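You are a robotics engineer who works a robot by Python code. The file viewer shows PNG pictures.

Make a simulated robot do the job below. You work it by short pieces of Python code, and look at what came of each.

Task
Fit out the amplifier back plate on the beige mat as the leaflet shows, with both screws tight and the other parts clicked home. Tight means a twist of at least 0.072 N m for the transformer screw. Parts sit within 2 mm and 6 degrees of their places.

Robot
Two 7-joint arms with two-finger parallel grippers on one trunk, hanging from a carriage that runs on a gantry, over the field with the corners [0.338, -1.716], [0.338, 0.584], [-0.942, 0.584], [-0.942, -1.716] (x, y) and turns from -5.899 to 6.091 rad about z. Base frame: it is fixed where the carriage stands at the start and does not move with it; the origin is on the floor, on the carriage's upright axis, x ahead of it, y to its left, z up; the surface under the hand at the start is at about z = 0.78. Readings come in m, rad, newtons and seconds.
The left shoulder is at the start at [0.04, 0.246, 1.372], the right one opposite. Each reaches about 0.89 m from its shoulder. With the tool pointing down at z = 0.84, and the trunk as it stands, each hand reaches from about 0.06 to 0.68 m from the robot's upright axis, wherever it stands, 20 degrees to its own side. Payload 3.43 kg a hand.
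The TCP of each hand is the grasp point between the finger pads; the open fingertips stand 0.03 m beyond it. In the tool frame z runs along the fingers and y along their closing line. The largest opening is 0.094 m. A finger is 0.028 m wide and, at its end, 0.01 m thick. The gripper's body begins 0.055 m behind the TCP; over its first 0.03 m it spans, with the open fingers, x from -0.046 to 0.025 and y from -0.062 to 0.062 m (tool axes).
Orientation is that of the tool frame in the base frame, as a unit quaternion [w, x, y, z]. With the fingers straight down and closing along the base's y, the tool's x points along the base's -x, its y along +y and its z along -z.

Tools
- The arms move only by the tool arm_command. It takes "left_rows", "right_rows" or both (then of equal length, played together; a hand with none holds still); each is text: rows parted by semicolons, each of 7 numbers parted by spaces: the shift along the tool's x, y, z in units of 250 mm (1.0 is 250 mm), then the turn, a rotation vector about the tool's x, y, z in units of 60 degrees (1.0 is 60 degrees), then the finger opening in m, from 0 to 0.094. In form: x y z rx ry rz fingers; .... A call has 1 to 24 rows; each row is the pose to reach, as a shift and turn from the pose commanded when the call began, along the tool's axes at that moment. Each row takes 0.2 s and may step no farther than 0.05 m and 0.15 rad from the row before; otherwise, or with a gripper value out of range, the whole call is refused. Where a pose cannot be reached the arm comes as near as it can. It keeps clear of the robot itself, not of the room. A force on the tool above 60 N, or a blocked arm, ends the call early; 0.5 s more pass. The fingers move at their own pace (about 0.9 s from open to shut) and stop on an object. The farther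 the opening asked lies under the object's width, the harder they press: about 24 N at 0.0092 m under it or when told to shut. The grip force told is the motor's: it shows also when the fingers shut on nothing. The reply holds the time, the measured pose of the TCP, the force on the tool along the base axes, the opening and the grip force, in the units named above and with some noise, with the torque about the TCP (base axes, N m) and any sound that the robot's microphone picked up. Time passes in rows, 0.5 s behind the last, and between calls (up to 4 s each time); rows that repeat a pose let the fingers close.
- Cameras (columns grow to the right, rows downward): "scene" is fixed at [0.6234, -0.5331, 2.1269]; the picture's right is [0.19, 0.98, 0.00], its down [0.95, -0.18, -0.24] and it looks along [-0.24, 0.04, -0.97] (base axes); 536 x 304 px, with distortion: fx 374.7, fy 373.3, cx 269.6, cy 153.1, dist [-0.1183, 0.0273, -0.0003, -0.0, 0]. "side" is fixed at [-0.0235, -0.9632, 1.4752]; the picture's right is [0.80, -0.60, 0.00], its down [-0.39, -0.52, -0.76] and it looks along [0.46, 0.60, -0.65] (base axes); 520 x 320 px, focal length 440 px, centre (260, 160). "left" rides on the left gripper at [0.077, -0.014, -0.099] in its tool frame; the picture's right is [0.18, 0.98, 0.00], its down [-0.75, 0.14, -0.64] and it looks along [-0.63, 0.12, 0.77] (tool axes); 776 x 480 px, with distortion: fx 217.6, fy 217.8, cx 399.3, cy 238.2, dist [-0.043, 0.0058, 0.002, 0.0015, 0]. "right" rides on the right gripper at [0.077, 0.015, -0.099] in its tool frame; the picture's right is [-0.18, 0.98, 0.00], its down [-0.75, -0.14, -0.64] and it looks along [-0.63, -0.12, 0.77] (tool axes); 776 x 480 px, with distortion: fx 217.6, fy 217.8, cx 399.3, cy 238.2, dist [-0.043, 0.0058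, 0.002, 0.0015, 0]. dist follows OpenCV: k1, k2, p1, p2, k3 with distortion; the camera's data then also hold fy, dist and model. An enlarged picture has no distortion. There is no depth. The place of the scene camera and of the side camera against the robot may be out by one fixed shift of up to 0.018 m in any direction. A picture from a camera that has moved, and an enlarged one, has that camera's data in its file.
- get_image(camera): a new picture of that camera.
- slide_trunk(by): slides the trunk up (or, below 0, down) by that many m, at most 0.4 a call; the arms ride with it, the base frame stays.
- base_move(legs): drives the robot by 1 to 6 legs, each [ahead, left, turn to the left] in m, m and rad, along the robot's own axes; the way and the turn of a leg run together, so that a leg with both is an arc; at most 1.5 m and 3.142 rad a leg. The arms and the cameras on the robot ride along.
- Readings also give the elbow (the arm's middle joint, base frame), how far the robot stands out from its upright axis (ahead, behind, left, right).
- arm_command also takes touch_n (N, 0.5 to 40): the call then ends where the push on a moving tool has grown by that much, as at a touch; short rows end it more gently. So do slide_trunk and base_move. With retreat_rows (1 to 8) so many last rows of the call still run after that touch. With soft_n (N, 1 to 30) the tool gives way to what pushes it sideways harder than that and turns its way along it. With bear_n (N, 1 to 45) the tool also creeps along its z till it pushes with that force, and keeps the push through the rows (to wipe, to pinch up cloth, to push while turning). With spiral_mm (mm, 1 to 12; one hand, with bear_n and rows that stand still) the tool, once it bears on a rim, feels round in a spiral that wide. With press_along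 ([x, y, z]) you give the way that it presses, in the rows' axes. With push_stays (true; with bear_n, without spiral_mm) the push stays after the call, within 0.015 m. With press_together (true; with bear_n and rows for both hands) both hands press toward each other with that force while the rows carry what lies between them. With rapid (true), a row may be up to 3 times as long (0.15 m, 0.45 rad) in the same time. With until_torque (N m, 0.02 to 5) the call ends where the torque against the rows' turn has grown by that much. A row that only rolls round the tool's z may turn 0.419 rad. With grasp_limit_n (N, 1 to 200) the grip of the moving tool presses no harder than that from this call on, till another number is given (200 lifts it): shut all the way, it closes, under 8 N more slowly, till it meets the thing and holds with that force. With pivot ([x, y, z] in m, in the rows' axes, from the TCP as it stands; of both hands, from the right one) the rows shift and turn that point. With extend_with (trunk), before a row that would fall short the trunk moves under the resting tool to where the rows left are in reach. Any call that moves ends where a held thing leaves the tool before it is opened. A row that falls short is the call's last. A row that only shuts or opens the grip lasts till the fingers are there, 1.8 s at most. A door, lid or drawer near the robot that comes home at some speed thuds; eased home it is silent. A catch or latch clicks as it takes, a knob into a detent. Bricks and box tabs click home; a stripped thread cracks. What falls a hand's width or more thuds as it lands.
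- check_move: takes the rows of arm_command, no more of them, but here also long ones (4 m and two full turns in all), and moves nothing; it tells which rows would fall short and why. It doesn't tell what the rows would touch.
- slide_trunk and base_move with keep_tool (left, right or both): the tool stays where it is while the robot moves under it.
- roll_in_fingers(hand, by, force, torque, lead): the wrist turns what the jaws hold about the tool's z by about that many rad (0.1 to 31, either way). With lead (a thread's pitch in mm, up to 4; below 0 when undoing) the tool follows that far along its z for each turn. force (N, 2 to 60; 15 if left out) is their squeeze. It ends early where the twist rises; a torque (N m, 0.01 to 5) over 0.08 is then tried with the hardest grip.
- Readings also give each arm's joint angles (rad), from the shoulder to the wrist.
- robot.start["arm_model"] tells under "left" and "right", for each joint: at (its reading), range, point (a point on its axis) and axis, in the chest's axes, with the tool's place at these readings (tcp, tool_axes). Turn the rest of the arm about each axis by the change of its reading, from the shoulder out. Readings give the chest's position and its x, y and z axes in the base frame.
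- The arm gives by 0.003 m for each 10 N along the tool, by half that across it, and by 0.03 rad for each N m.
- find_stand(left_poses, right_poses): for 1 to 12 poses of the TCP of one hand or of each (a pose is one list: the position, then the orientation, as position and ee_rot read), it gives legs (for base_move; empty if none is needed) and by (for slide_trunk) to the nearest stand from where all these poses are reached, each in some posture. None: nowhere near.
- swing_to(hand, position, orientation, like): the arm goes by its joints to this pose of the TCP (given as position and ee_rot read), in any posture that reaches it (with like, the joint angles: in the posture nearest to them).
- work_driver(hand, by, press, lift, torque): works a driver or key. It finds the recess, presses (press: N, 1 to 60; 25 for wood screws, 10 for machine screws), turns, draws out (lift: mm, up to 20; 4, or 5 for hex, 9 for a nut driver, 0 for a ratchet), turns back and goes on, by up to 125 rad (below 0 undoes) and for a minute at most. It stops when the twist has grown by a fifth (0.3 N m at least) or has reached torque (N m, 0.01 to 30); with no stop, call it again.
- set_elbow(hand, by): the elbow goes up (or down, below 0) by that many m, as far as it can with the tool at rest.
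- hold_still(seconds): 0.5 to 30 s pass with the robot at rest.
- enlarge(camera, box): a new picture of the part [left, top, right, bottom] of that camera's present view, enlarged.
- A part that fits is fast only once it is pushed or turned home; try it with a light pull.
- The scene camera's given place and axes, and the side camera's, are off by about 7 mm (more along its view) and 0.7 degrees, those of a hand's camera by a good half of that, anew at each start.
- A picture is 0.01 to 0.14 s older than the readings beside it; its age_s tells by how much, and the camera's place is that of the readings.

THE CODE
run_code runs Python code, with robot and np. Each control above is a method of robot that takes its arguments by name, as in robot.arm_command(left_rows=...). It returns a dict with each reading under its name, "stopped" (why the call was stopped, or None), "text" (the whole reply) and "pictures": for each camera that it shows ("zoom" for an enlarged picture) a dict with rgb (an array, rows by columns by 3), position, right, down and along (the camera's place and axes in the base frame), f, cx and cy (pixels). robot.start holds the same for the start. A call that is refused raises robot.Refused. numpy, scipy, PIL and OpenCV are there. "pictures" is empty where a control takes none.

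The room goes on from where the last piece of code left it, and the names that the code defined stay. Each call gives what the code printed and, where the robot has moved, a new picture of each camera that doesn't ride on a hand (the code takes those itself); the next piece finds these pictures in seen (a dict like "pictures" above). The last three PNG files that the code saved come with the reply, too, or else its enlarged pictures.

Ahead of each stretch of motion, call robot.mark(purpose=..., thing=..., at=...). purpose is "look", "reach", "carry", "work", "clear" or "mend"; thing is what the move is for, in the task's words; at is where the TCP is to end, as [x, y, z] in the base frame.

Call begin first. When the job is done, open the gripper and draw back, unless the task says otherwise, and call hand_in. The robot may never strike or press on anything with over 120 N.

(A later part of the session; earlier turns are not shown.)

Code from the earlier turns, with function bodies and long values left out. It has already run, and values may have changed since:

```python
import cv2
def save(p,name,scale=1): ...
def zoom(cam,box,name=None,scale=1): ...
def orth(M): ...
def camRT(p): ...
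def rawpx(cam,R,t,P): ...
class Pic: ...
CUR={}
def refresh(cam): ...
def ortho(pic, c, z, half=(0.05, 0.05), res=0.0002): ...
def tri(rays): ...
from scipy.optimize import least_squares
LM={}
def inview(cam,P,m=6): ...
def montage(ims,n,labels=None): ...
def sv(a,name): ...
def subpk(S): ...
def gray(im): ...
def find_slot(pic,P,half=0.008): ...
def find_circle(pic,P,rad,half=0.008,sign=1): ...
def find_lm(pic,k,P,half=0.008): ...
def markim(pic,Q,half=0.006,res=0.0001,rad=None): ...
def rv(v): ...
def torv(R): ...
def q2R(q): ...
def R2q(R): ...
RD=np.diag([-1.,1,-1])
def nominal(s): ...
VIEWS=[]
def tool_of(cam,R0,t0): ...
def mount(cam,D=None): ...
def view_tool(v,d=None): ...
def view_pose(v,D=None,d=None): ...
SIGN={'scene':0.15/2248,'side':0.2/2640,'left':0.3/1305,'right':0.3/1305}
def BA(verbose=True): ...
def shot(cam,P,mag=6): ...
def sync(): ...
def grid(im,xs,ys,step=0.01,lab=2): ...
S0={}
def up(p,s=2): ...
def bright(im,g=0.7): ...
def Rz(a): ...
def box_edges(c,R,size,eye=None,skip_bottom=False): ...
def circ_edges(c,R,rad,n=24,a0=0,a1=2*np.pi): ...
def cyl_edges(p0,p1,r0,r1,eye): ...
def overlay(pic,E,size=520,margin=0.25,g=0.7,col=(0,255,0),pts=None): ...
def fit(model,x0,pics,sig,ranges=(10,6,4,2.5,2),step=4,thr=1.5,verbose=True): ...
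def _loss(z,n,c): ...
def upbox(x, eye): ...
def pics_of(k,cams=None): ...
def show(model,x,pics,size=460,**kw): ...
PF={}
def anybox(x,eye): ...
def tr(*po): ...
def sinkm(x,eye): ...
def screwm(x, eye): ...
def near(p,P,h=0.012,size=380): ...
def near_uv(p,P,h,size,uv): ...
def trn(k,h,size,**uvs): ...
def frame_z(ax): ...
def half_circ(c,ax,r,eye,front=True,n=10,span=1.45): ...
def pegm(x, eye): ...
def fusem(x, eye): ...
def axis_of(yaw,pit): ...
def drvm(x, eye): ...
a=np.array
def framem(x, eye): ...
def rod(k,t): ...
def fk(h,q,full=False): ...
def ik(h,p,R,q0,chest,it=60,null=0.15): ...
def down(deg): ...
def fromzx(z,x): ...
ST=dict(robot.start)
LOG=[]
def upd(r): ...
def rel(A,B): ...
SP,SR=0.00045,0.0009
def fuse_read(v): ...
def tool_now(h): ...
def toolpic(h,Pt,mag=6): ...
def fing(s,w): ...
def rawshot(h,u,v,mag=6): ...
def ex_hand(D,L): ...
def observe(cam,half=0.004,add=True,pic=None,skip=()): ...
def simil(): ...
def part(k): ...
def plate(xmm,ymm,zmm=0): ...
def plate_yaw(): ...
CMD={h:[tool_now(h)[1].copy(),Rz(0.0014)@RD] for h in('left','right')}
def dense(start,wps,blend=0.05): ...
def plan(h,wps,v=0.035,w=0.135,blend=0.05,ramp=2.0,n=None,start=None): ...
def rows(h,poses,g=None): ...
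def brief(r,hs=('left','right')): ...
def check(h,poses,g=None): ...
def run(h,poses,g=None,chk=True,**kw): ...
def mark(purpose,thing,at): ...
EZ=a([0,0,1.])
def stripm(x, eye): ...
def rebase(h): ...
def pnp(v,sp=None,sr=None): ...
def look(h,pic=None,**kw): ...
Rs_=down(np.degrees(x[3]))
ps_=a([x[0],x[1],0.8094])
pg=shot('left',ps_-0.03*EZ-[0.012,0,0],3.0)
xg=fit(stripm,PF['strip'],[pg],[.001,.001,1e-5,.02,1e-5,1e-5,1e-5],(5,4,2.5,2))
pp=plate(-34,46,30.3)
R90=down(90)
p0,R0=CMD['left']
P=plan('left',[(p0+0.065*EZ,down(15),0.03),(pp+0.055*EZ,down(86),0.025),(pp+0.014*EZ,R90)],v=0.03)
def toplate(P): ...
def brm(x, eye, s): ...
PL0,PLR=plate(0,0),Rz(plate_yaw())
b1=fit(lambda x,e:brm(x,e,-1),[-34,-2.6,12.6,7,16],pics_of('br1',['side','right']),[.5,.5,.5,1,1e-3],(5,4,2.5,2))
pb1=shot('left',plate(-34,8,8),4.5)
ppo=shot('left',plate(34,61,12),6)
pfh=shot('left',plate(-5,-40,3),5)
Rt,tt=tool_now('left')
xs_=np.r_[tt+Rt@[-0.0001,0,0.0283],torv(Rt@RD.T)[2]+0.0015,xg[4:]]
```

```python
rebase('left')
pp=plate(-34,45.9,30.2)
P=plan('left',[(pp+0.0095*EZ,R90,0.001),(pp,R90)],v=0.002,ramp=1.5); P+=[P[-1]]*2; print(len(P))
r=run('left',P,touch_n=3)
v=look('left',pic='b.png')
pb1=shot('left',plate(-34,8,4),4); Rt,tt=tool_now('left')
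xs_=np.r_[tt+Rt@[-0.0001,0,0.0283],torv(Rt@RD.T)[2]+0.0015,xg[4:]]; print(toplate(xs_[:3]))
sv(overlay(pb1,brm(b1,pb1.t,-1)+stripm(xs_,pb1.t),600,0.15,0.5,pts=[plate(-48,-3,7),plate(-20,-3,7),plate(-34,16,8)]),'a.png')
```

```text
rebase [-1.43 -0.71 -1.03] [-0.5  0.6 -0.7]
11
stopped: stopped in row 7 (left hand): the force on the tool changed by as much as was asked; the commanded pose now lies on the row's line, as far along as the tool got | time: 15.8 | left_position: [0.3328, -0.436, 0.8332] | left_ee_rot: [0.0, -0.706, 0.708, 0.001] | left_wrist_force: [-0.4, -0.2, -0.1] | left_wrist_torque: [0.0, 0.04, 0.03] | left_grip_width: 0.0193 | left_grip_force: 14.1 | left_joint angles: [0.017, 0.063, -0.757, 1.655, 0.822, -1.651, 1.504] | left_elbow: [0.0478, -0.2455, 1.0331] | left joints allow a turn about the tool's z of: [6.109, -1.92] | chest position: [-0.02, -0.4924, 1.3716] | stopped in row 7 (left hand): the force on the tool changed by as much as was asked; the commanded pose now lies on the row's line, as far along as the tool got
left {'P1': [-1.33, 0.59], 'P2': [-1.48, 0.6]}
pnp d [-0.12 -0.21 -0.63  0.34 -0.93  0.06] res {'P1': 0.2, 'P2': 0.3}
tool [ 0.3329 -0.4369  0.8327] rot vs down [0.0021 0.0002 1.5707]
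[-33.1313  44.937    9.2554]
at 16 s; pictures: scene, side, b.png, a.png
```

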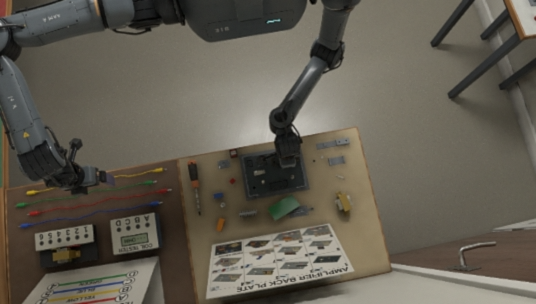

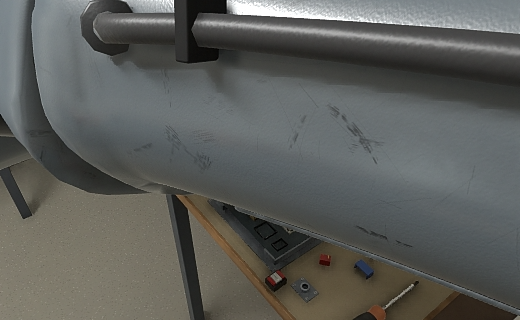

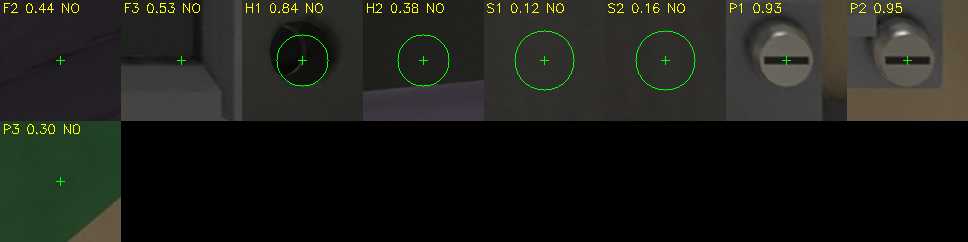

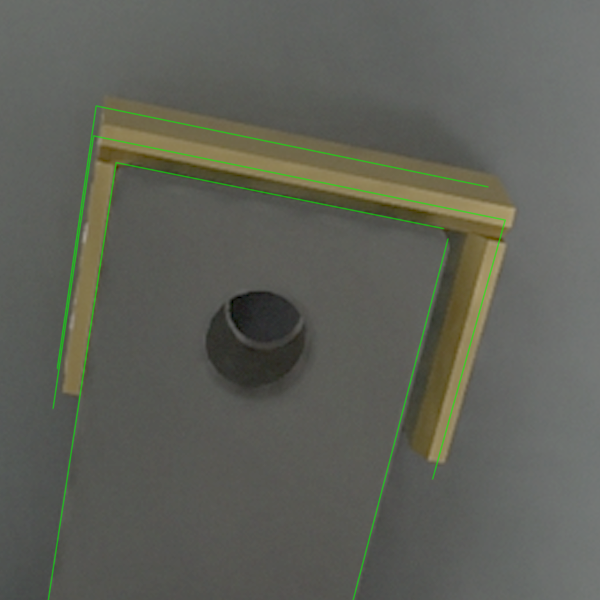

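```python
def pbox(xc,yc,zt,L,W,H,eye): return upbox(np.r_[PL0+PLR@a([xc,yc,zt])/1000,np.arctan2(PLR[1,0],PLR[0,0]),L/1000,W/1000,H/1000],eye)
def silh(xc,yc,zt,L,W,H,eye):
    E=pbox(xc,yc,zt,L,W,H,eye); c=PL0+PLR@a([xc,yc,zt])/1000; out=[]
    for e in E:
        if e is None: continue
        m=(e[0]+e[1])/2
        if abs(e[0][2]-e[1][2])>1e-4 or m[2]<c[2]-H/2000: out.append(e)
    return out
PM={'br1':((-34,4,5),lambda e:brm([-34,-2.5,12.5,7.45,15],e,-1)),'br2':((-34,88,5),lambda e:brm([-34,94.5,12.5,7.45,15],e,1)),
 'post1':((34,-45.1,12),lambda e:silh(34,-45.15,24,8.1,8.55,24,e)),'post2':((34,61.2,12),lambda e:silh(34,61.15,24,8.1,8.55,24,e)),
 'fh':((-5,-52,3),lambda e:pbox(-5.05,-52,4,13,39,4,e))}
def edge_obs(p,E,rg,step=5,thr=2.0):
    g=cv2.GaussianBlur(np.sqrt(p.rgb.astype(np.float32))*16,(0,0),0.8); out=[]
    for e in E:
        if e is None: continue
        uv=p.proj(a(e)); L=np.linalg.norm(uv[1]-uv[0])
        if L<8: continue
        n=a([uv[0][1]-uv[1][1],uv[1][0]-uv[0][0]])/L; k=max(4,min(int(L/step),30)); ts=0.1+0.8*(np.arange(k)+0.5)/k; Pw=e[0]+np.outer(ts,e[1]-e[0]); u0=p.proj(Pw)
        r_=rg*p.f/np.mean((Pw-p.t)@p.R[:,2]); ds=np.arange(-r_-1,r_+1.01,0.25); S=(u0[:,None]+ds[None,:,None]*n).astype(np.float32)
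        ok=(S[...,0].min(1)>1)&(S[...,1].min(1)>1)&(S[...,0].max(1)<g.shape[1]-2)&(S[...,1].max(1)<g.shape[0]-2)
        if ok.sum()<4: continue
        v=cv2.remap(g,S[...,0],S[...,1],cv2.INTER_CUBIC); d=np.linalg.norm(v[:,4:]-v[:,:-4],axis=2)/1.73; dd=ds[2:-2]; m=np.argmax(d*np.exp(-0.5*(dd/(1.5*r_))**2),1)
        ok&=(d[np.arange(k),m]>thr)&(m>0)&(m<len(dd)-1)
        for j in np.where(ok)[0]: out.append(np.r_[toplate(Pw[j]),p.nrm(u0[j]+dd[m[j]]*n),n,1/np.sqrt(k)])
    return out
def edge_res(v,R,t,pl0,plr):
    if v.get('edges') is None or not len(v['edges']): return np.zeros(0)
    E=v['edges']; q=(pl0+E[:,:3]@plr.T/1000-t)@R; e=((q[:,:2]/q[:,2:3]-E[:,3:5])*E[:,5:7]).sum(1)*q[:,2]/0.00008
    return np.sign(e)*np.sqrt(4*np.log1p(e*e/4))*E[:,7]
def pnp(v,verbose=True):
    Pw=a([LM[k] for k in v['obs']]).reshape(-1,3); o=a(list(v['obs'].values())).reshape(-1,2)
    def res(d):
        R,t=view_pose(v,None,d); q=(Pw-t)@R; return np.r_[((q[:,:2]/q[:,2:3]-o)/np.maximum(SIGN[v['cam']]*1.5,0.00006/q[:,2:3])).ravel(),edge_res(v,R,t,PL0,PLR),d[:3]/SR,d[3:]/SP]
    s=least_squares(res,v['d'],x_scale=0.001,loss='soft_l1',f_scale=2.0); v['d']=s.x; sync()
    if verbose: print('pnp d',np.round(s.x*1000,2),'sd',np.round(np.sqrt(np.diag(np.linalg.inv(s.jac.T@s.jac)))*1000,2),'res',dict(zip(v['obs'],np.round(np.abs(s.fun[:2*len(o)]).reshape(-1,2).max(1) if len(o) else [],1).tolist())))
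def edges_in(v,pics,pic=None,rgs=(0.0012,0.0007,0.0004)):
    for rg in rgs:
        v['edges']=a([o for k,p in pics.items() for o in edge_obs(p,PM[k][1](p.t),rg)]); pnp(v,rg==rgs[-1])
    if not any(v is w for w in VIEWS): VIEWS.append(v)
    if pic and pics: sv(montage([overlay(p,PM[k][1](p.t),320,0.12,0.55) for k,p in pics.items()],5,list(pics)),pic)
def look(h,pic=None,use=None,epic=None,**kw):
    global PL0,PLR
    PL0,PLR=plate(0,0),Rz(plate_yaw())
    v=observe(h,pic=pic,**kw); pnp(v,not use)
    if use:
        v['epics']={k:shot(h,plate(*PM[k][0]),5) for k in use if inview(h,plate(*PM[k][0]),-15)}; edges_in(v,v['epics'],epic)
    R,p=tool_now(h); print('tool',p,'plate',np.round(toplate(p),2),'rot vs down',np.round(torv(R@RD.T),4),'| vs CMD',np.round((p-CMD[h][0])*1000,2),np.round(torv(R@CMD[h][1].T)*1000,1)); return v
vh=ppo.view; edges_in(vh,{'post2':ppo,'fh':pfh}); print(toplate(view_tool(vh)[1]),torv(view_tool(vh)[0]@R90.T))
v=CUR['left']['view']; v['epics']={k:shot('left',plate(*PM[k][0]),5) for k in('br1','post2','fh','post1')}; edges_in(v,v['epics'],'a.png'); print(toplate(view_tool(v)[1]),torv(view_tool(v)[0]@R90.T))
for l in LOG[1:]:
    p,R=fk('left',a(l['left_joint angles'])); print(l['time'],a(l['chest position'])+Rz(0.0014)@p,l['left_position'])
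```

```text
pnp d [-0.19 -0.04 -0.1  -0.49 -0.84 -0.45] sd [0.86 0.67 0.3  0.05 0.06 0.15] res {'P1': 0.5, 'P2': 0.5}
[-35.4788  45.1683  43.2772] [-0.0005  0.0004 -0.0003]
pnp d [-0.44 -0.59 -2.12  0.76 -0.27 -0.41] sd [0.86 0.63 0.27 0.04 0.05 0.13] res {'P1': 0.5, 'P2': 0.9}
[-32.671   45.4634  37.0876] [ 0.0009  0.001  -0.0015]
5.8 [ 0.4436 -0.3266  0.8353] [0.4443, -0.3274, 0.8358]
8.3 [ 0.4429 -0.328   0.8099] [0.4428, -0.3274, 0.8094]
10.3 [ 0.4428 -0.3278  0.8099] [0.4426, -0.3278, 0.8095]
13.9 [ 0.3302 -0.436   0.8394] [0.3308, -0.4366, 0.8398]
15.8 [ 0.3331 -0.4356  0.8326] [0.3328, -0.436, 0.8332]
at 16 s; pictures: a.png
```

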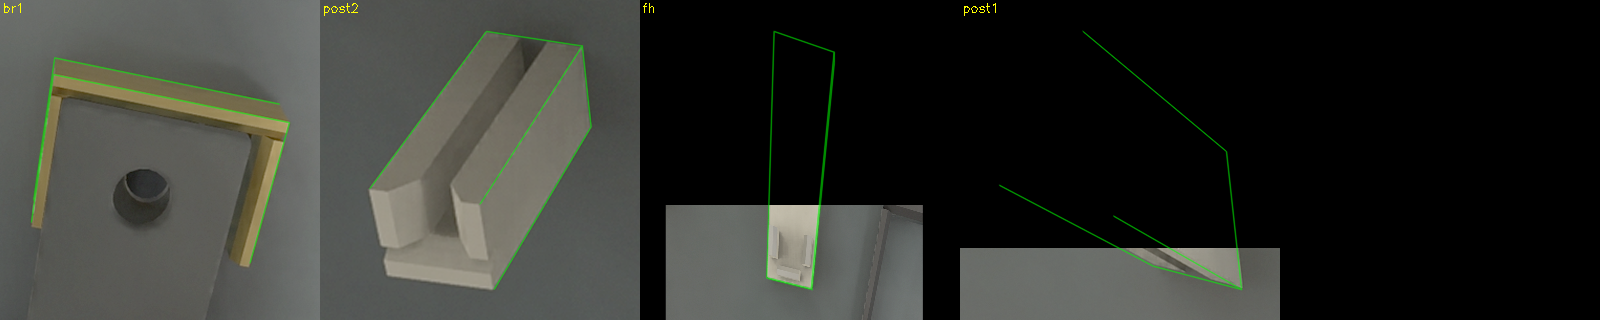

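```python
def rebase(h,kp=1.0,kr=0.5):
    R,p=tool_now(h); dr=torv(R@CMD[h][1].T); dp=p-CMD[h][0]; print('rebase',np.round(dp*1000,2),np.round(dr*1000,1)); CMD[h]=[CMD[h][0]+dp*kp,rv(dr*kr)@CMD[h][1]]
rebase('left')
pp=plate(-34,45.9,30.2)
P=plan('left',[(pp+0.0063*EZ,R90,0.0005),(pp,R90)],v=0.0015,ramp=1.0); P+=[P[-1]]*2; print(len(P))
r=run('left',P,touch_n=3)
v=look('left',use=('br1','post2','fh'))
pb1=shot('left',plate(-34,8,4),4); Rt,tt=tool_now('left')
xs_=np.r_[tt+Rt@[-0.0001,0,0.0283],torv(Rt@RD.T)[2]+0.0015,xg[4:]]; print(toplate(xs_[:3]))
sv(overlay(pb1,brm(b1,pb1.t,-1)+stripm(xs_,pb1.t),600,0.15,0.5,pts=[plate(-48,-3,7),plate(-20,-3,7),plate(-34,16,8)]),'a.png')
```

```text
rebase [ 1.33 -0.44  6.89] [ 0.9  1.  -1.5]
9
stopped: stopped in row 8 (left hand): the force on the tool changed by as much as was asked; the commanded pose now lies on the row's line, as far along as the tool got | time: 17.9 | left_position: [0.3316, -0.4339, 0.8254] | left_ee_rot: [0.0, -0.706, 0.708, 0.001] | left_wrist_force: [0.4, -0.5, 0.8] | left_wrist_torque: [0.01, 0.0, 0.0] | left_grip_width: 0.0193 | left_grip_force: 13.6 | left_joint angles: [0.002, 0.052, -0.74, 1.642, 0.819, -1.627, 1.491] | left_elbow: [0.0421, -0.2488, 1.0326] | left joints allow a turn about the tool's z of: [6.283, -1.92] | chest position: [-0.02, -0.4924, 1.3716] | stopped in row 8 (left hand): the force on the tool changed by as much as was asked; the commanded pose now lies on the row's line, as far along as the tool got
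left {'P1': [-0.46, 1.09], 'P2': [-0.53, 1.05]}
pnp d [ 0.24 -1.36  1.98  0.33 -1.28 -0.27] sd [0.89 0.74 0.34 0.04 0.06 0.16] res {'P1': 0.7, 'P2': 0.8}
tool [ 0.3315 -0.4351  0.8253] plate [-34.45  46.55  30.13] rot vs down [-0.0007  0.0006  1.5711] | vs CMD [-0.45  0.65 -0.07] [-0.8 -0.   0.3]
[-34.4445  46.6271   1.8319]
at 18 s; pictures: scene, side, a.png
```

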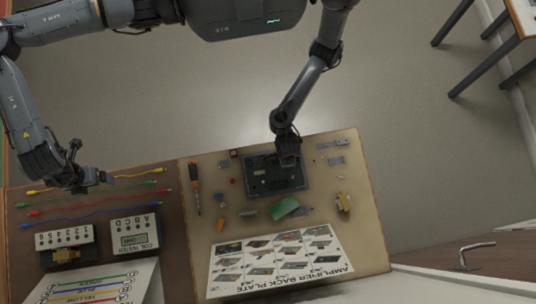

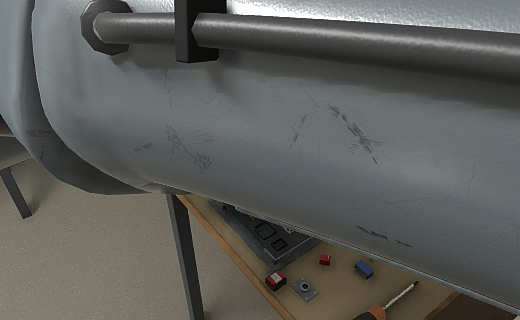

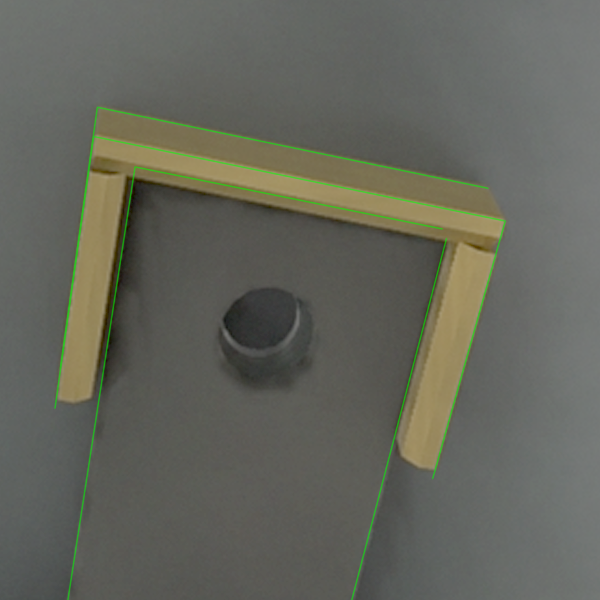

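```python
rebase('left',0.5,0.5)
p0,R0=CMD['left']
mark('clear','insulating strip',p0)
r=run('left',[(p0,R0)],0.032)
xt=part('trafo'); pt_=a([xt[0],xt[1],xt[2]+0.007]); Rt_=down(np.degrees(xt[3])+90); print(xt)
mark('reach','transformer',pt_)
P=plan('left',[(p0+0.06*EZ,R0,0.03),(pt_+0.055*EZ,Rt_,0.022),(pt_,Rt_)],v=0.035,ramp=4); print(len(P))
g=[0.032]*2+[0.08]*(len(P)-2)
r=run('left',P,g)
v=look('left',pic='a.png'); sv(CUR['left']['rgb'],'b.png')
observe('scene'); sv(bright(up(shot('scene',plate(-34,46,0)))),'c.png')
```

```text
rebase [-0.45  0.65 -0.07] [-0.8 -0.   0.3]
stopped: None | time: 18.6 | left_position: [0.3316, -0.4339, 0.8254] | left_ee_rot: [0.0, -0.706, 0.708, 0.001] | left_wrist_force: [0.8, -1.0, 0.6] | left_mean force: [-0.17, 0.11, 0.37] | left_wrist_torque: [0.0, -0.01, -0.02] | left_grip_width: 0.0321 | left_grip_force: 0.1 | left_joint angles: [0.002, 0.052, -0.742, 1.642, 0.819, -1.627, 1.492] | left_elbow: [0.0421, -0.2488, 1.0326] | left joints allow a turn about the tool's z of: [6.283, -1.92] | chest position: [-0.02, -0.4925, 1.3716]
[ 0.5251 -0.2596  0.8287  0.181   0.0585  0.0274  0.0487]
15
stopped: None | time: 21.9 | left_position: [0.5245, -0.257, 0.8364] | left_ee_rot: [0.002, 0.766, -0.643, 0.0] | left_wrist_force: [0.0, -0.8, -0.1] | left_wrist_torque: [0.01, 0.0, 0.0] | left_grip_width: 0.0804 | left_grip_force: 0.1 | left_joint angles: [0.394, -0.065, -0.079, 1.136, 0.66, -1.525, 1.182] | left_elbow: [0.1774, -0.2656, 1.0709] | left joints allow a turn about the tool's z of: [6.283, -2.618] | chest position: [-0.0202, -0.4925, 1.3716]
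left {'F2': [-0.57, 0.61], 'F3': [-0.2, 0.69], 'S1': [-1.23, 1.04], 'S2': [-1.34, 1.17]}
pnp d [-2.19 -0.99 -0.33  0.13 -0.7  -0.48] sd [0.46 0.74 0.39 0.08 0.1  0.2 ] res {'F2': 0.2, 'F3': 0.4, 'S1': 0.4, 'S2': 0.5}
tool [ 0.5246 -0.2578  0.8356] plate [158.58 223.88  40.48] rot vs down [-0.003   0.0047  1.7457] | vs CMD [-0.5   1.79 -0.03] [-4.9  0.6 -6.1]
at 22 s; pictures: scene, side, a.png, b.png, c.png
```

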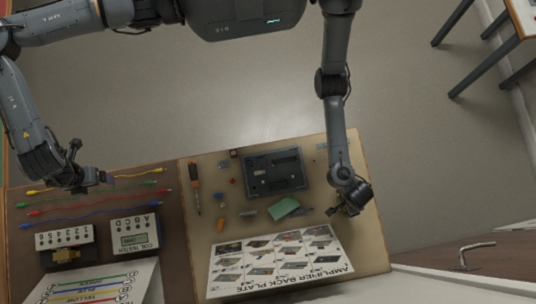

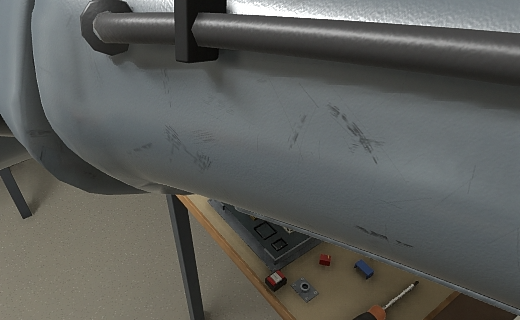

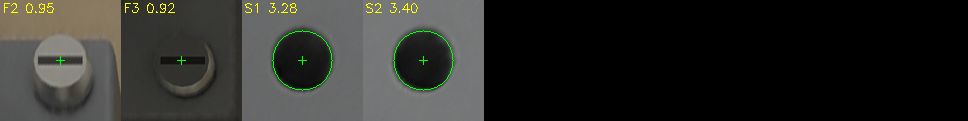

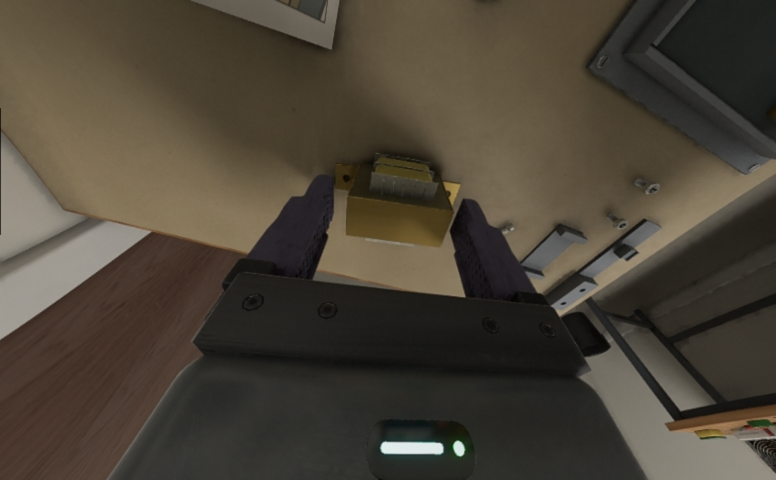

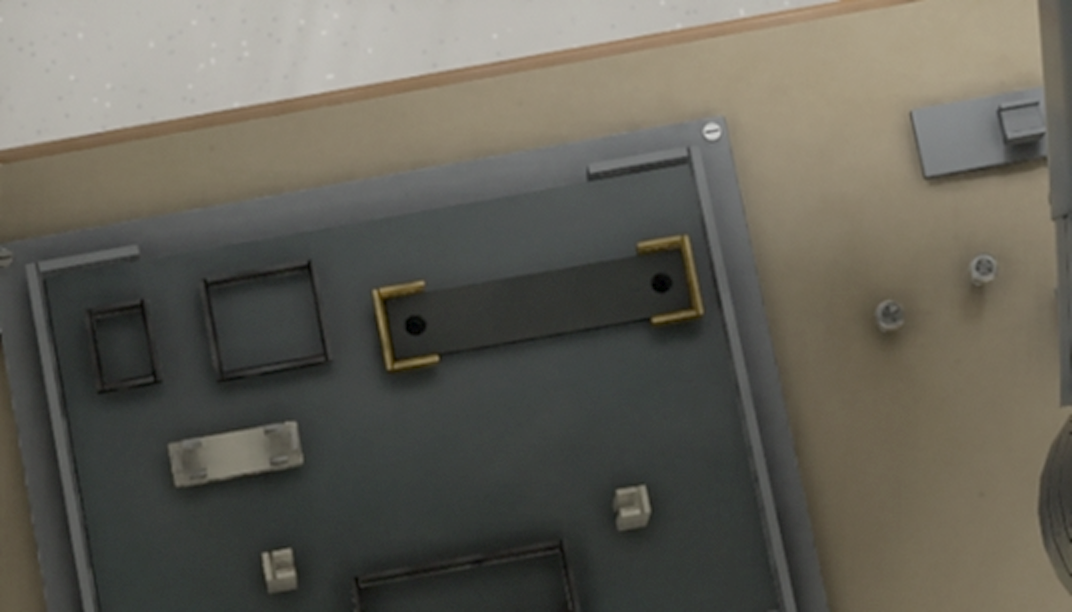

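```python
S0['trafo','left2']=shot('left',xt[:3]-0.022*EZ,4)
r=run('left',[(pt_,Rt_)]*2,0.0,grasp_limit_n=200)
v=look('left')
pg=shot('left',xt[:3]-0.022*EZ,4)
def trafom(x,eye): # top centre xyz, rotvec(3), L,W,H, footL, footW, holer
    R=rv(x[3:6]); c=a(x[:3]); L,W,H,FL,FW,hr=x[6:12]
    E=box_edges(c-R[:,2]*H/2,R,[L,W,H],eye,skip_bottom=True)
    for s in(-1,1):
        f=lambda u,w: c+R@a([s*u,w,-H+0.0012])
        E+=[(f(FL/2,-FW/2),f(FL/2,FW/2)),(f(FL/2,-FW/2),f(L/2+0.003,-FW/2)),(f(FL/2,FW/2),f(L/2+0.003,FW/2))]+circ_edges(f(0.038,0),R,hr,12)
    return E
xt0=fit(trafom,np.r_[xt[:3],0,0,xt[3],0.0587,0.0275,0.049,0.092,0.02,0.003],pics_of('trafo')+[S0['trafo','left2']],[.001]*3+[1e-5,1e-5,.02]+[.0005]*6,(5,4,2.5,2))
xt1=fit(trafom,xt0,[pg],[.001,.001,.0003,.01,.01,.02]+[1e-6]*6,(8,5,4,2.5,2))
Rt,tt=tool_now('left'); HT=(Rt.T@rv(xt1[3:6]),Rt.T@(xt1[:3]-rv(xt1[3:6])[:,2]*xt1[8]-tt)); print(HT)
sv(overlay(pg,trafom(xt1,pg.t),760,0.05,0.55),'a.png')
```

```text
stopped: None | time: 23.1 | left_position: [0.5246, -0.257, 0.8366] | left_ee_rot: [0.002, 0.768, -0.64, 0.001] | left_wrist_force: [2.3, 0.4, 0.4] | left_mean force: [0.11, 0.15, 0.41] | left_wrist_torque: [0.03, 0.02, -0.03] | left_grip_width: 0.0587 | left_grip_force: 23.8 | left_joint angles: [0.394, -0.066, -0.079, 1.136, 0.663, -1.525, 1.185] | left_elbow: [0.1774, -0.2656, 1.0709] | left joints allow a turn about the tool's z of: [6.283, -2.618] | chest position: [-0.0201, -0.4924, 1.3716]
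left {'F2': [-0.7, 0.29], 'F3': [-0.09, 0.57], 'S1': [-1.15, 0.7], 'S2': [-1.35, 0.83]}
pnp d [-1.39 -2.   -1.19 -0.04 -0.74 -0.53] sd [0.46 0.89 0.44 0.08 0.11 0.23] res {'F2': 0.3, 'F3': 0.7, 'S1': 0.0, 'S2': 0.8}
tool [ 0.5243 -0.2579  0.8355] plate [158.32 223.76  40.31] rot vs down [-0.0031  0.0046  1.7514] | vs CMD [-0.75  1.67 -0.21] [-4.8  0.5 -0.4]
fit [ 0.5247 -0.2598  0.8284 -0.      0.      0.1819  0.0583  0.0275  0.0488  0.0916  0.0197  0.003 ] med 0.47 n 1320
fit [ 0.5247 -0.2597  0.8282 -0.     -0.003   0.18    0.0583  0.0275  0.0488  0.0916  0.0197  0.003 ] med 0.31 n 337
(array([[ 0.0006, -1.    ,  0.0044],
       [-1.    , -0.0006,  0.0044],
       [-0.0043, -0.0044, -1.    ]]), array([ 0.0016, -0.0003,  0.0561]))
at 23 s; pictures: scene, side, a.png
```

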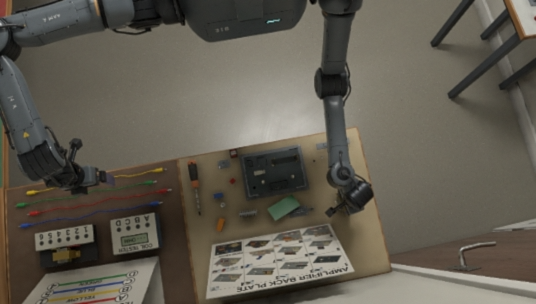

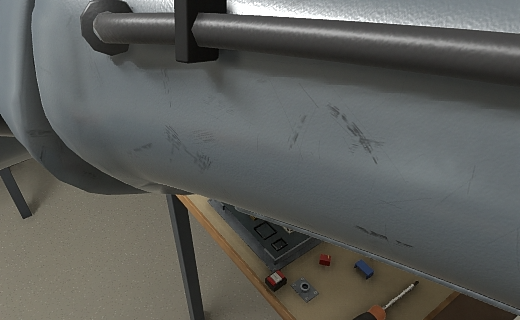

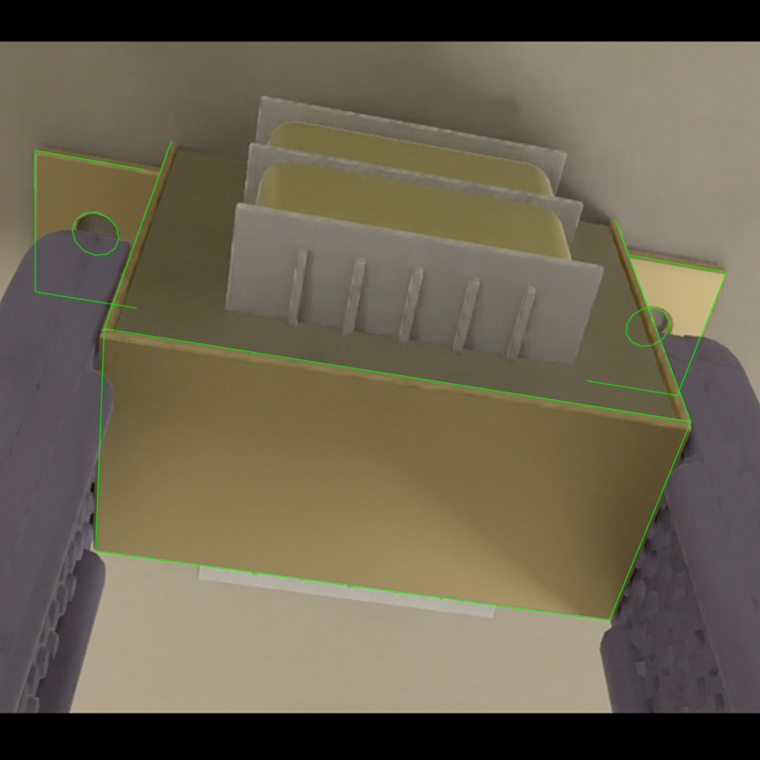

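```python
RUNS=[]
_run=run
def run(h,poses,g=None,chk=True,**kw):
    st=[CMD[h][0].copy(),CMD[h][1].copy()]; q0=a(ST[h+'_joint angles'])
    r=_run(h,poses,g,chk,**kw); RUNS.append(dict(h=h,start=st,poses=poses,q0=q0,q1=a(r[h+'_joint angles']),r=LOG[-1],kw=kw)); return r
def tool_for(Rpart,ppart,H):
    R=Rpart@H[0].T; return ppart-R@H[1],R
HT=(orth(a([[0,-1,0.0044],[-1,0,0],[0,-0.0044,-1]])),a([0.0016,-0.0002,0.0561]))
pT,RT=tool_for(Rz(-np.pi/2),plate(-34,46,2),HT); print(pT,torv(RT@RD.T))
mark('carry','transformer',pT)
p0,R0=CMD['left']
P=plan('left',[(p0+0.065*EZ,down(94),0.03),(pT+0.05*EZ,down(4),0.022),(pT+0.013*EZ,RT)],v=0.028,ramp=3.5); print(len(P))
r=run('left',P)
v=look('left',use=('post1','post2','fh'),epic='c.png')
Rt,tt=tool_now('left')
pg=shot('left',tt+Rt@[0,0,0.04],3.5)
Rw=Rt@HT[0]; xt2=np.r_[tt+Rt@HT[1]+Rw[:,2]*xt1[8],torv(Rw),xt1[6:]]
xt2=fit(trafom,xt2,[pg],[.001,.001,.0005,.01,.01,.02]+[1e-6]*6,(8,5,4,2.5,2))
HT2=(Rt.T@rv(xt2[3:6]),Rt.T@(xt2[:3]-rv(xt2[3:6])[:,2]*xt2[8]-tt)); print(HT2,toplate(tt+Rt@HT2[1]))
sv(overlay(pg,trafom(xt2,pg.t)+PM['br1'][1](pg.t)+PM['br2'][1](pg.t),900,0.05,0.55),'a.png')
```

```text
[ 0.3338 -0.4355  0.8533] [-0.      0.0044  0.    ]
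19
stopped: None | time: 27.4 | left_position: [0.3341, -0.4332, 0.8661] | left_ee_rot: [-0.001, 0.0, 1.0, 0.001] | left_wrist_force: [0.0, 0.3, -4.0] | left_wrist_torque: [-0.02, -0.04, -0.02] | left_grip_width: 0.0587 | left_grip_force: 24.0 | left_joint angles: [-0.045, 0.066, -0.599, 1.801, 0.183, -1.733, 0.421] | left_elbow: [0.0301, -0.2403, 1.0297] | left joints allow a turn about the tool's z of: [2.967, -3.316] | chest position: [-0.0202, -0.4925, 1.3716]
left {'F1': [1.09, 1.38], 'F2': [0.89, 0.69], 'H3': [0.37, 1.6], 'G1': [1.14, 2.63], 'G2': [1.1, 2.38], 'G3': [0.94, 2.3], 'G4': [0.97, 2.73], 'S1': [0.69, 0.48], 'S2': [0.67, 0.44]}
pnp d [-2.05  1.12 -1.26 -0.32 -0.73  0.49] sd [0.16 0.69 0.1  0.06 0.04 0.03] res {'F1': 10.1, 'F2': 0.3, 'H3': 2.2, 'G1': 0.3, 'G2': 1.2, 'G3': 0.4, 'G4': 1.6, 'S1': 0.3, 'S2': 0.5}
tool [ 0.3344 -0.4338  0.8663] plate [-31.55  47.87  71.14] rot vs down [-0.0007  0.0047  0.0017] | vs CMD [0.6  1.67 0.05] [-0.7  0.3  1.7]
fit [ 0.333  -0.4337  0.8596 -0.0404  0.0084 -1.5746  0.0583  0.0275  0.0488  0.0916  0.0197  0.003 ] med 0.32 n 269
(array([[ 0.0054, -0.9996, -0.0264],
       [-0.9998, -0.0059,  0.0195],
       [-0.0196,  0.0263, -0.9995]]), array([ 0.0027, -0.0008,  0.0555])) [-34.5366  46.997   15.6317]
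at 27 s; pictures: scene, side, c.png, a.png
```

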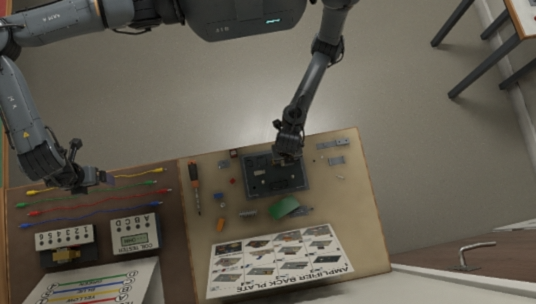

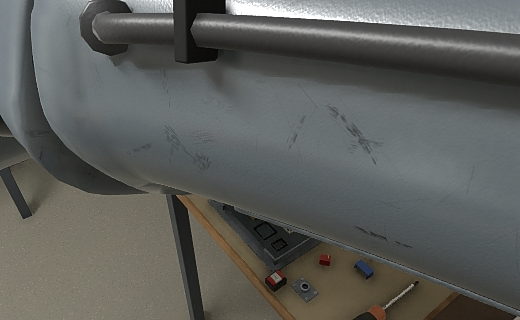

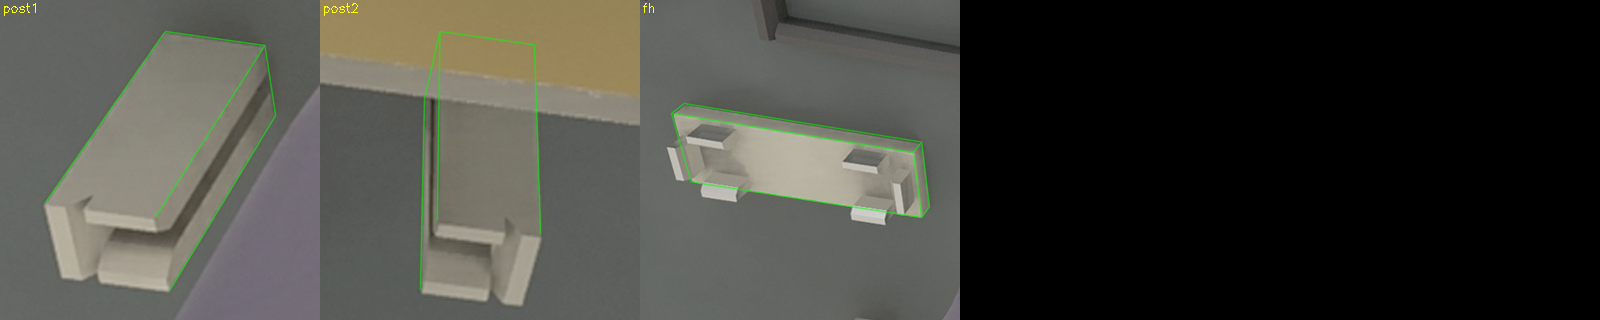

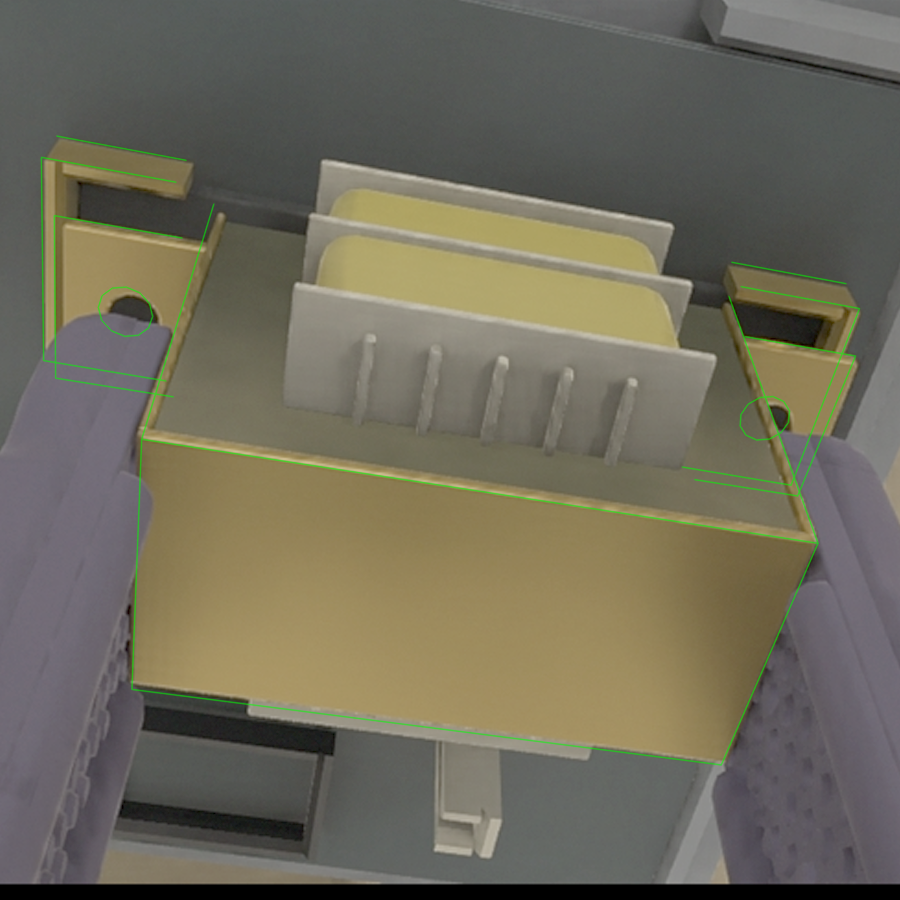

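```python
v['obs'].pop('F1'); pnp(v); Rt,tt=tool_now('left')
Rw=Rt@HT[0]; xt2=np.r_[tt+Rt@HT[1]+Rw[:,2]*xt1[8],torv(Rw),xt1[6:]]
pa=shot('left',plate(-40,6,10),6); pb=shot('left',plate(-40,86,10),6)
def feet(x,eye):
    E=trafom(x,eye); n=len(E)-30; return E[:n]+[E[n+1],E[n+2],E[n+16],E[n+17]]
xt3=fit(feet,xt2,[pg],[.0005,.0003,.0005,.002,.002,.005]+[1e-6]*6,(3,2.5,2))
print(Rt.T@(xt3[:3]-rv(xt3[3:6])[:,2]*xt3[8]-tt))
sv(montage([overlay(p,trafom(xt2,p.t)+PM[k][1](p.t),700,0.1,0.55,pts=[plate(-48,y-14,0),plate(-30,y+14,15)]) for p,k,y in((pa,'br1',8),(pb,'br2',84))],2),'a.png')
```

```text
pnp d [-1.98  1.5  -1.23 -0.3  -0.76  0.49] sd [0.15 0.72 0.1  0.06 0.04 0.03] res {'F2': 0.1, 'H3': 2.2, 'G1': 0.4, 'G2': 0.7, 'G3': 0.8, 'G4': 1.2, 'S1': 0.4, 'S2': 0.3}
fit [ 0.3325 -0.434   0.8592 -0.0026 -0.001  -1.5667  0.0583  0.0275  0.0488  0.0916  0.0197  0.003 ] med 0.24 n 263
[ 0.0017 -0.0002  0.056 ]
at 27 s; pictures: a.png
```

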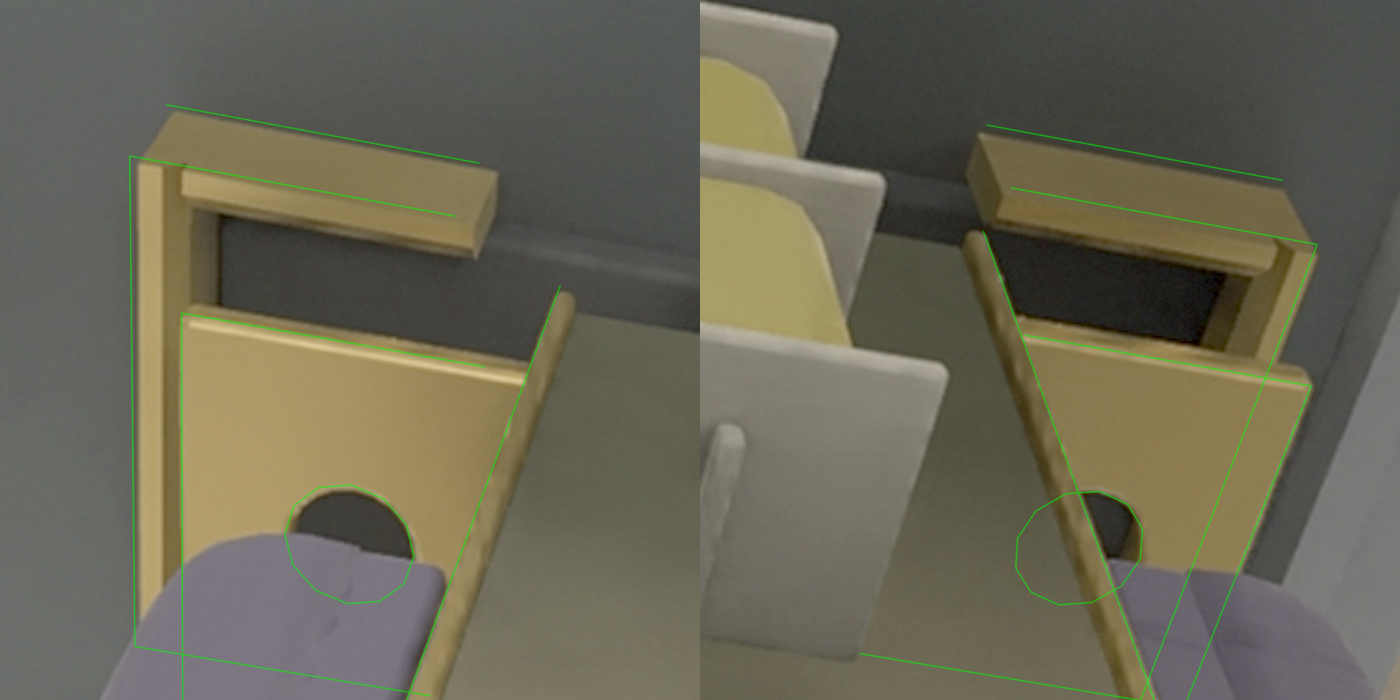

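```python
PD=np.zeros(3)  # plate shift x,y (m), yaw
_plate0,_yaw0=plate,plate_yaw
def fix_yaw():
    d=LM['F2']+LM['F3']-LM['F1']-LM['F4']; return float(np.arctan2(-d[0],d[1]))
def plate_yaw(): return fix_yaw()+PD[2]
def plate(xmm,ymm,zmm=0):
    c=(LM['F1']+LM['F2']+LM['F3']+LM['F4'])/4; c[2]=(LM['H1'][2]+LM['H2'][2]+LM['H3'][2])/3; c[:2]+=PD[:2]
    return c+Rz(plate_yaw())@a([xmm,ymm,zmm])/1000
PM['gh']=((46,-80,0),lambda e:circ_edges(PL0+PLR@a([46,-80,0])/1000,np.eye(3),0.00535,16))
def fit_plate(pics,pic=None,sz=1e-6,apply=True):
    global PL0,PLR
    PL0,PLR=plate(0,0),Rz(plate_yaw()); P0=PL0.copy()
    x=np.zeros(4)
    mv=lambda P,x: P0+(P-P0)@Rz(x[2]).T+[x[0],x[1],x[3]]
    for rg in(0.0012,0.0007,0.0004):
        ob=[]
        for k,p in pics.items():
            o=edge_obs(p,[(mv(e[0],x),mv(e[1],x)) for e in PM[k][1](p.t) if e is not None],rg)
            if o: ob.append((p,a(o)))
        def res(d):
            r=[(x+d)/[.0005,.0005,.004,sz]]
            for p,E in ob:
                q=(mv(PL0+E[:,:3]@PLR.T/1000,d)-p.t)@p.R; e=((q[:,:2]/q[:,2:3]-E[:,3:5])*E[:,5:7]).sum(1)*q[:,2]/0.00008; c=(rg/0.0002)**2
                r.append(np.sign(e)*np.sqrt(c*np.log1p(e*e/c))*E[:,7])
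            return np.concatenate(r)
        x=x+least_squares(res,np.zeros(4),x_scale=0.001).x
    print('plate moved by',np.round(x*1000,2))
    if apply: PD[:]+=x[:3]; PL0,PLR=plate(0,0),Rz(plate_yaw()); print('PD',np.round(PD*1000,2))
    if pic: sv(montage([overlay(p,PM[k][1](p.t),320,0.12,0.55) for k,p in pics.items()],5,list(pics)),pic)
v['edges']=None; v['obs'].pop('H3'); pnp(v)
fit_plate({'br1':pa,'br2':pb,'post1':v['epics']['post1'],'fh':v['epics']['fh'],'gh':shot('left',plate(46,-80,0))},'a.png')
Rt,tt=tool_now('left'); print(toplate(tt+Rt@HT[1]),torv(Rt@HT[0]@Rz(np.pi/2-plate_yaw())),(tt-CMD['left'][0])*1000)
```

```text
pnp d [-1.96  0.27 -1.27 -0.39 -0.77  0.54] sd [0.25 0.86 0.11 0.07 0.08 0.04] res {'F2': 0.1, 'G1': 0.3, 'G2': 0.8, 'G3': 1.2, 'G4': 0.8, 'S1': 0.4, 'S2': 0.2}
plate moved by [ 0.31 -0.08 -2.16  0.  ]
PD [ 0.31 -0.08 -2.16]
[-33.84    47.5943  15.1008] [-0.0006 -0.0005  0.0038] [0.5373 1.6292 0.1016]
at 27 s; pictures: a.png
```

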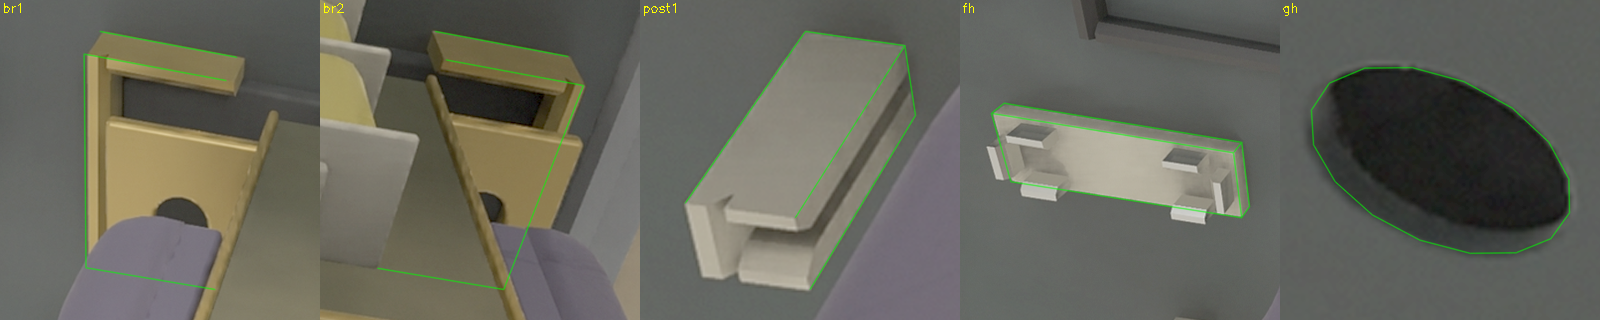

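```python
_observe2=observe
def observe(cam,half=0.004,add=True,pic=None,skip=()): return _observe2(cam,half,add,pic,tuple(skip)+('H1','H2','H3'))
def Rpl(deg): return Rz(np.radians(deg)+plate_yaw())
rebase('left',0.8,0.5)
pT,RT=tool_for(Rpl(-90),plate(-34,46,2),HT)
P=plan('left',[(pT+0.0075*EZ,RT)],v=0.003,ramp=1); print(len(P))
r=run('left',P)
v=look('left',skip=('F1',))
Rt,tt=tool_now('left'); print(toplate(tt+Rt@HT[1]),torv(Rt@HT[0]@Rpl(-90).T))
```

```text
rebase [0.54 1.63 0.1 ] [-0.6 -0.5  1.7]
3
stopped: None | time: 28.4 | left_position: [0.3351, -0.4351, 0.8605] | left_ee_rot: [-0.002, 0.003, 1.0, 0.002] | left_wrist_force: [-0.4, 0.2, -5.4] | left_wrist_torque: [0.01, -0.04, -0.02] | left_grip_width: 0.0587 | left_grip_force: 23.5 | left_joint angles: [-0.047, 0.063, -0.6, 1.782, 0.18, -1.714, 0.415] | left_elbow: [0.0302, -0.2425, 1.0315] | left joints allow a turn about the tool's z of: [3.142, -3.316] | chest position: [-0.0202, -0.4925, 1.3716]
left {'F2': [0.75, 0.77], 'G1': [0.95, 1.63], 'G2': [0.93, 1.51], 'G3': [0.83, 1.42], 'G4': [0.86, 1.7], 'S1': [0.61, 0.92], 'S2': [0.57, 0.92]}
pnp d [-1.4   0.37 -1.01 -0.99 -0.47 -0.21] sd [0.24 0.87 0.11 0.07 0.08 0.04] res {'F2': 0.5, 'G1': 0.2, 'G2': 0.9, 'G3': 1.6, 'G4': 0.6, 'S1': 0.4, 'S2': 0.3}
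tool [ 0.3339 -0.4353  0.8598] plate [-32.48  46.42  64.65] rot vs down [-0.0005  0.0023 -0.0068] | vs CMD [-0.32  0.23 -0.94] [-0.6 -2.1 -4.6]
[-34.2068  46.2018   8.5586] [-0.0006 -0.0021 -0.0046]
at 28 s; pictures: scene, side, 379_zoom.png, 380_zoom.png, 381_zoom.png
```

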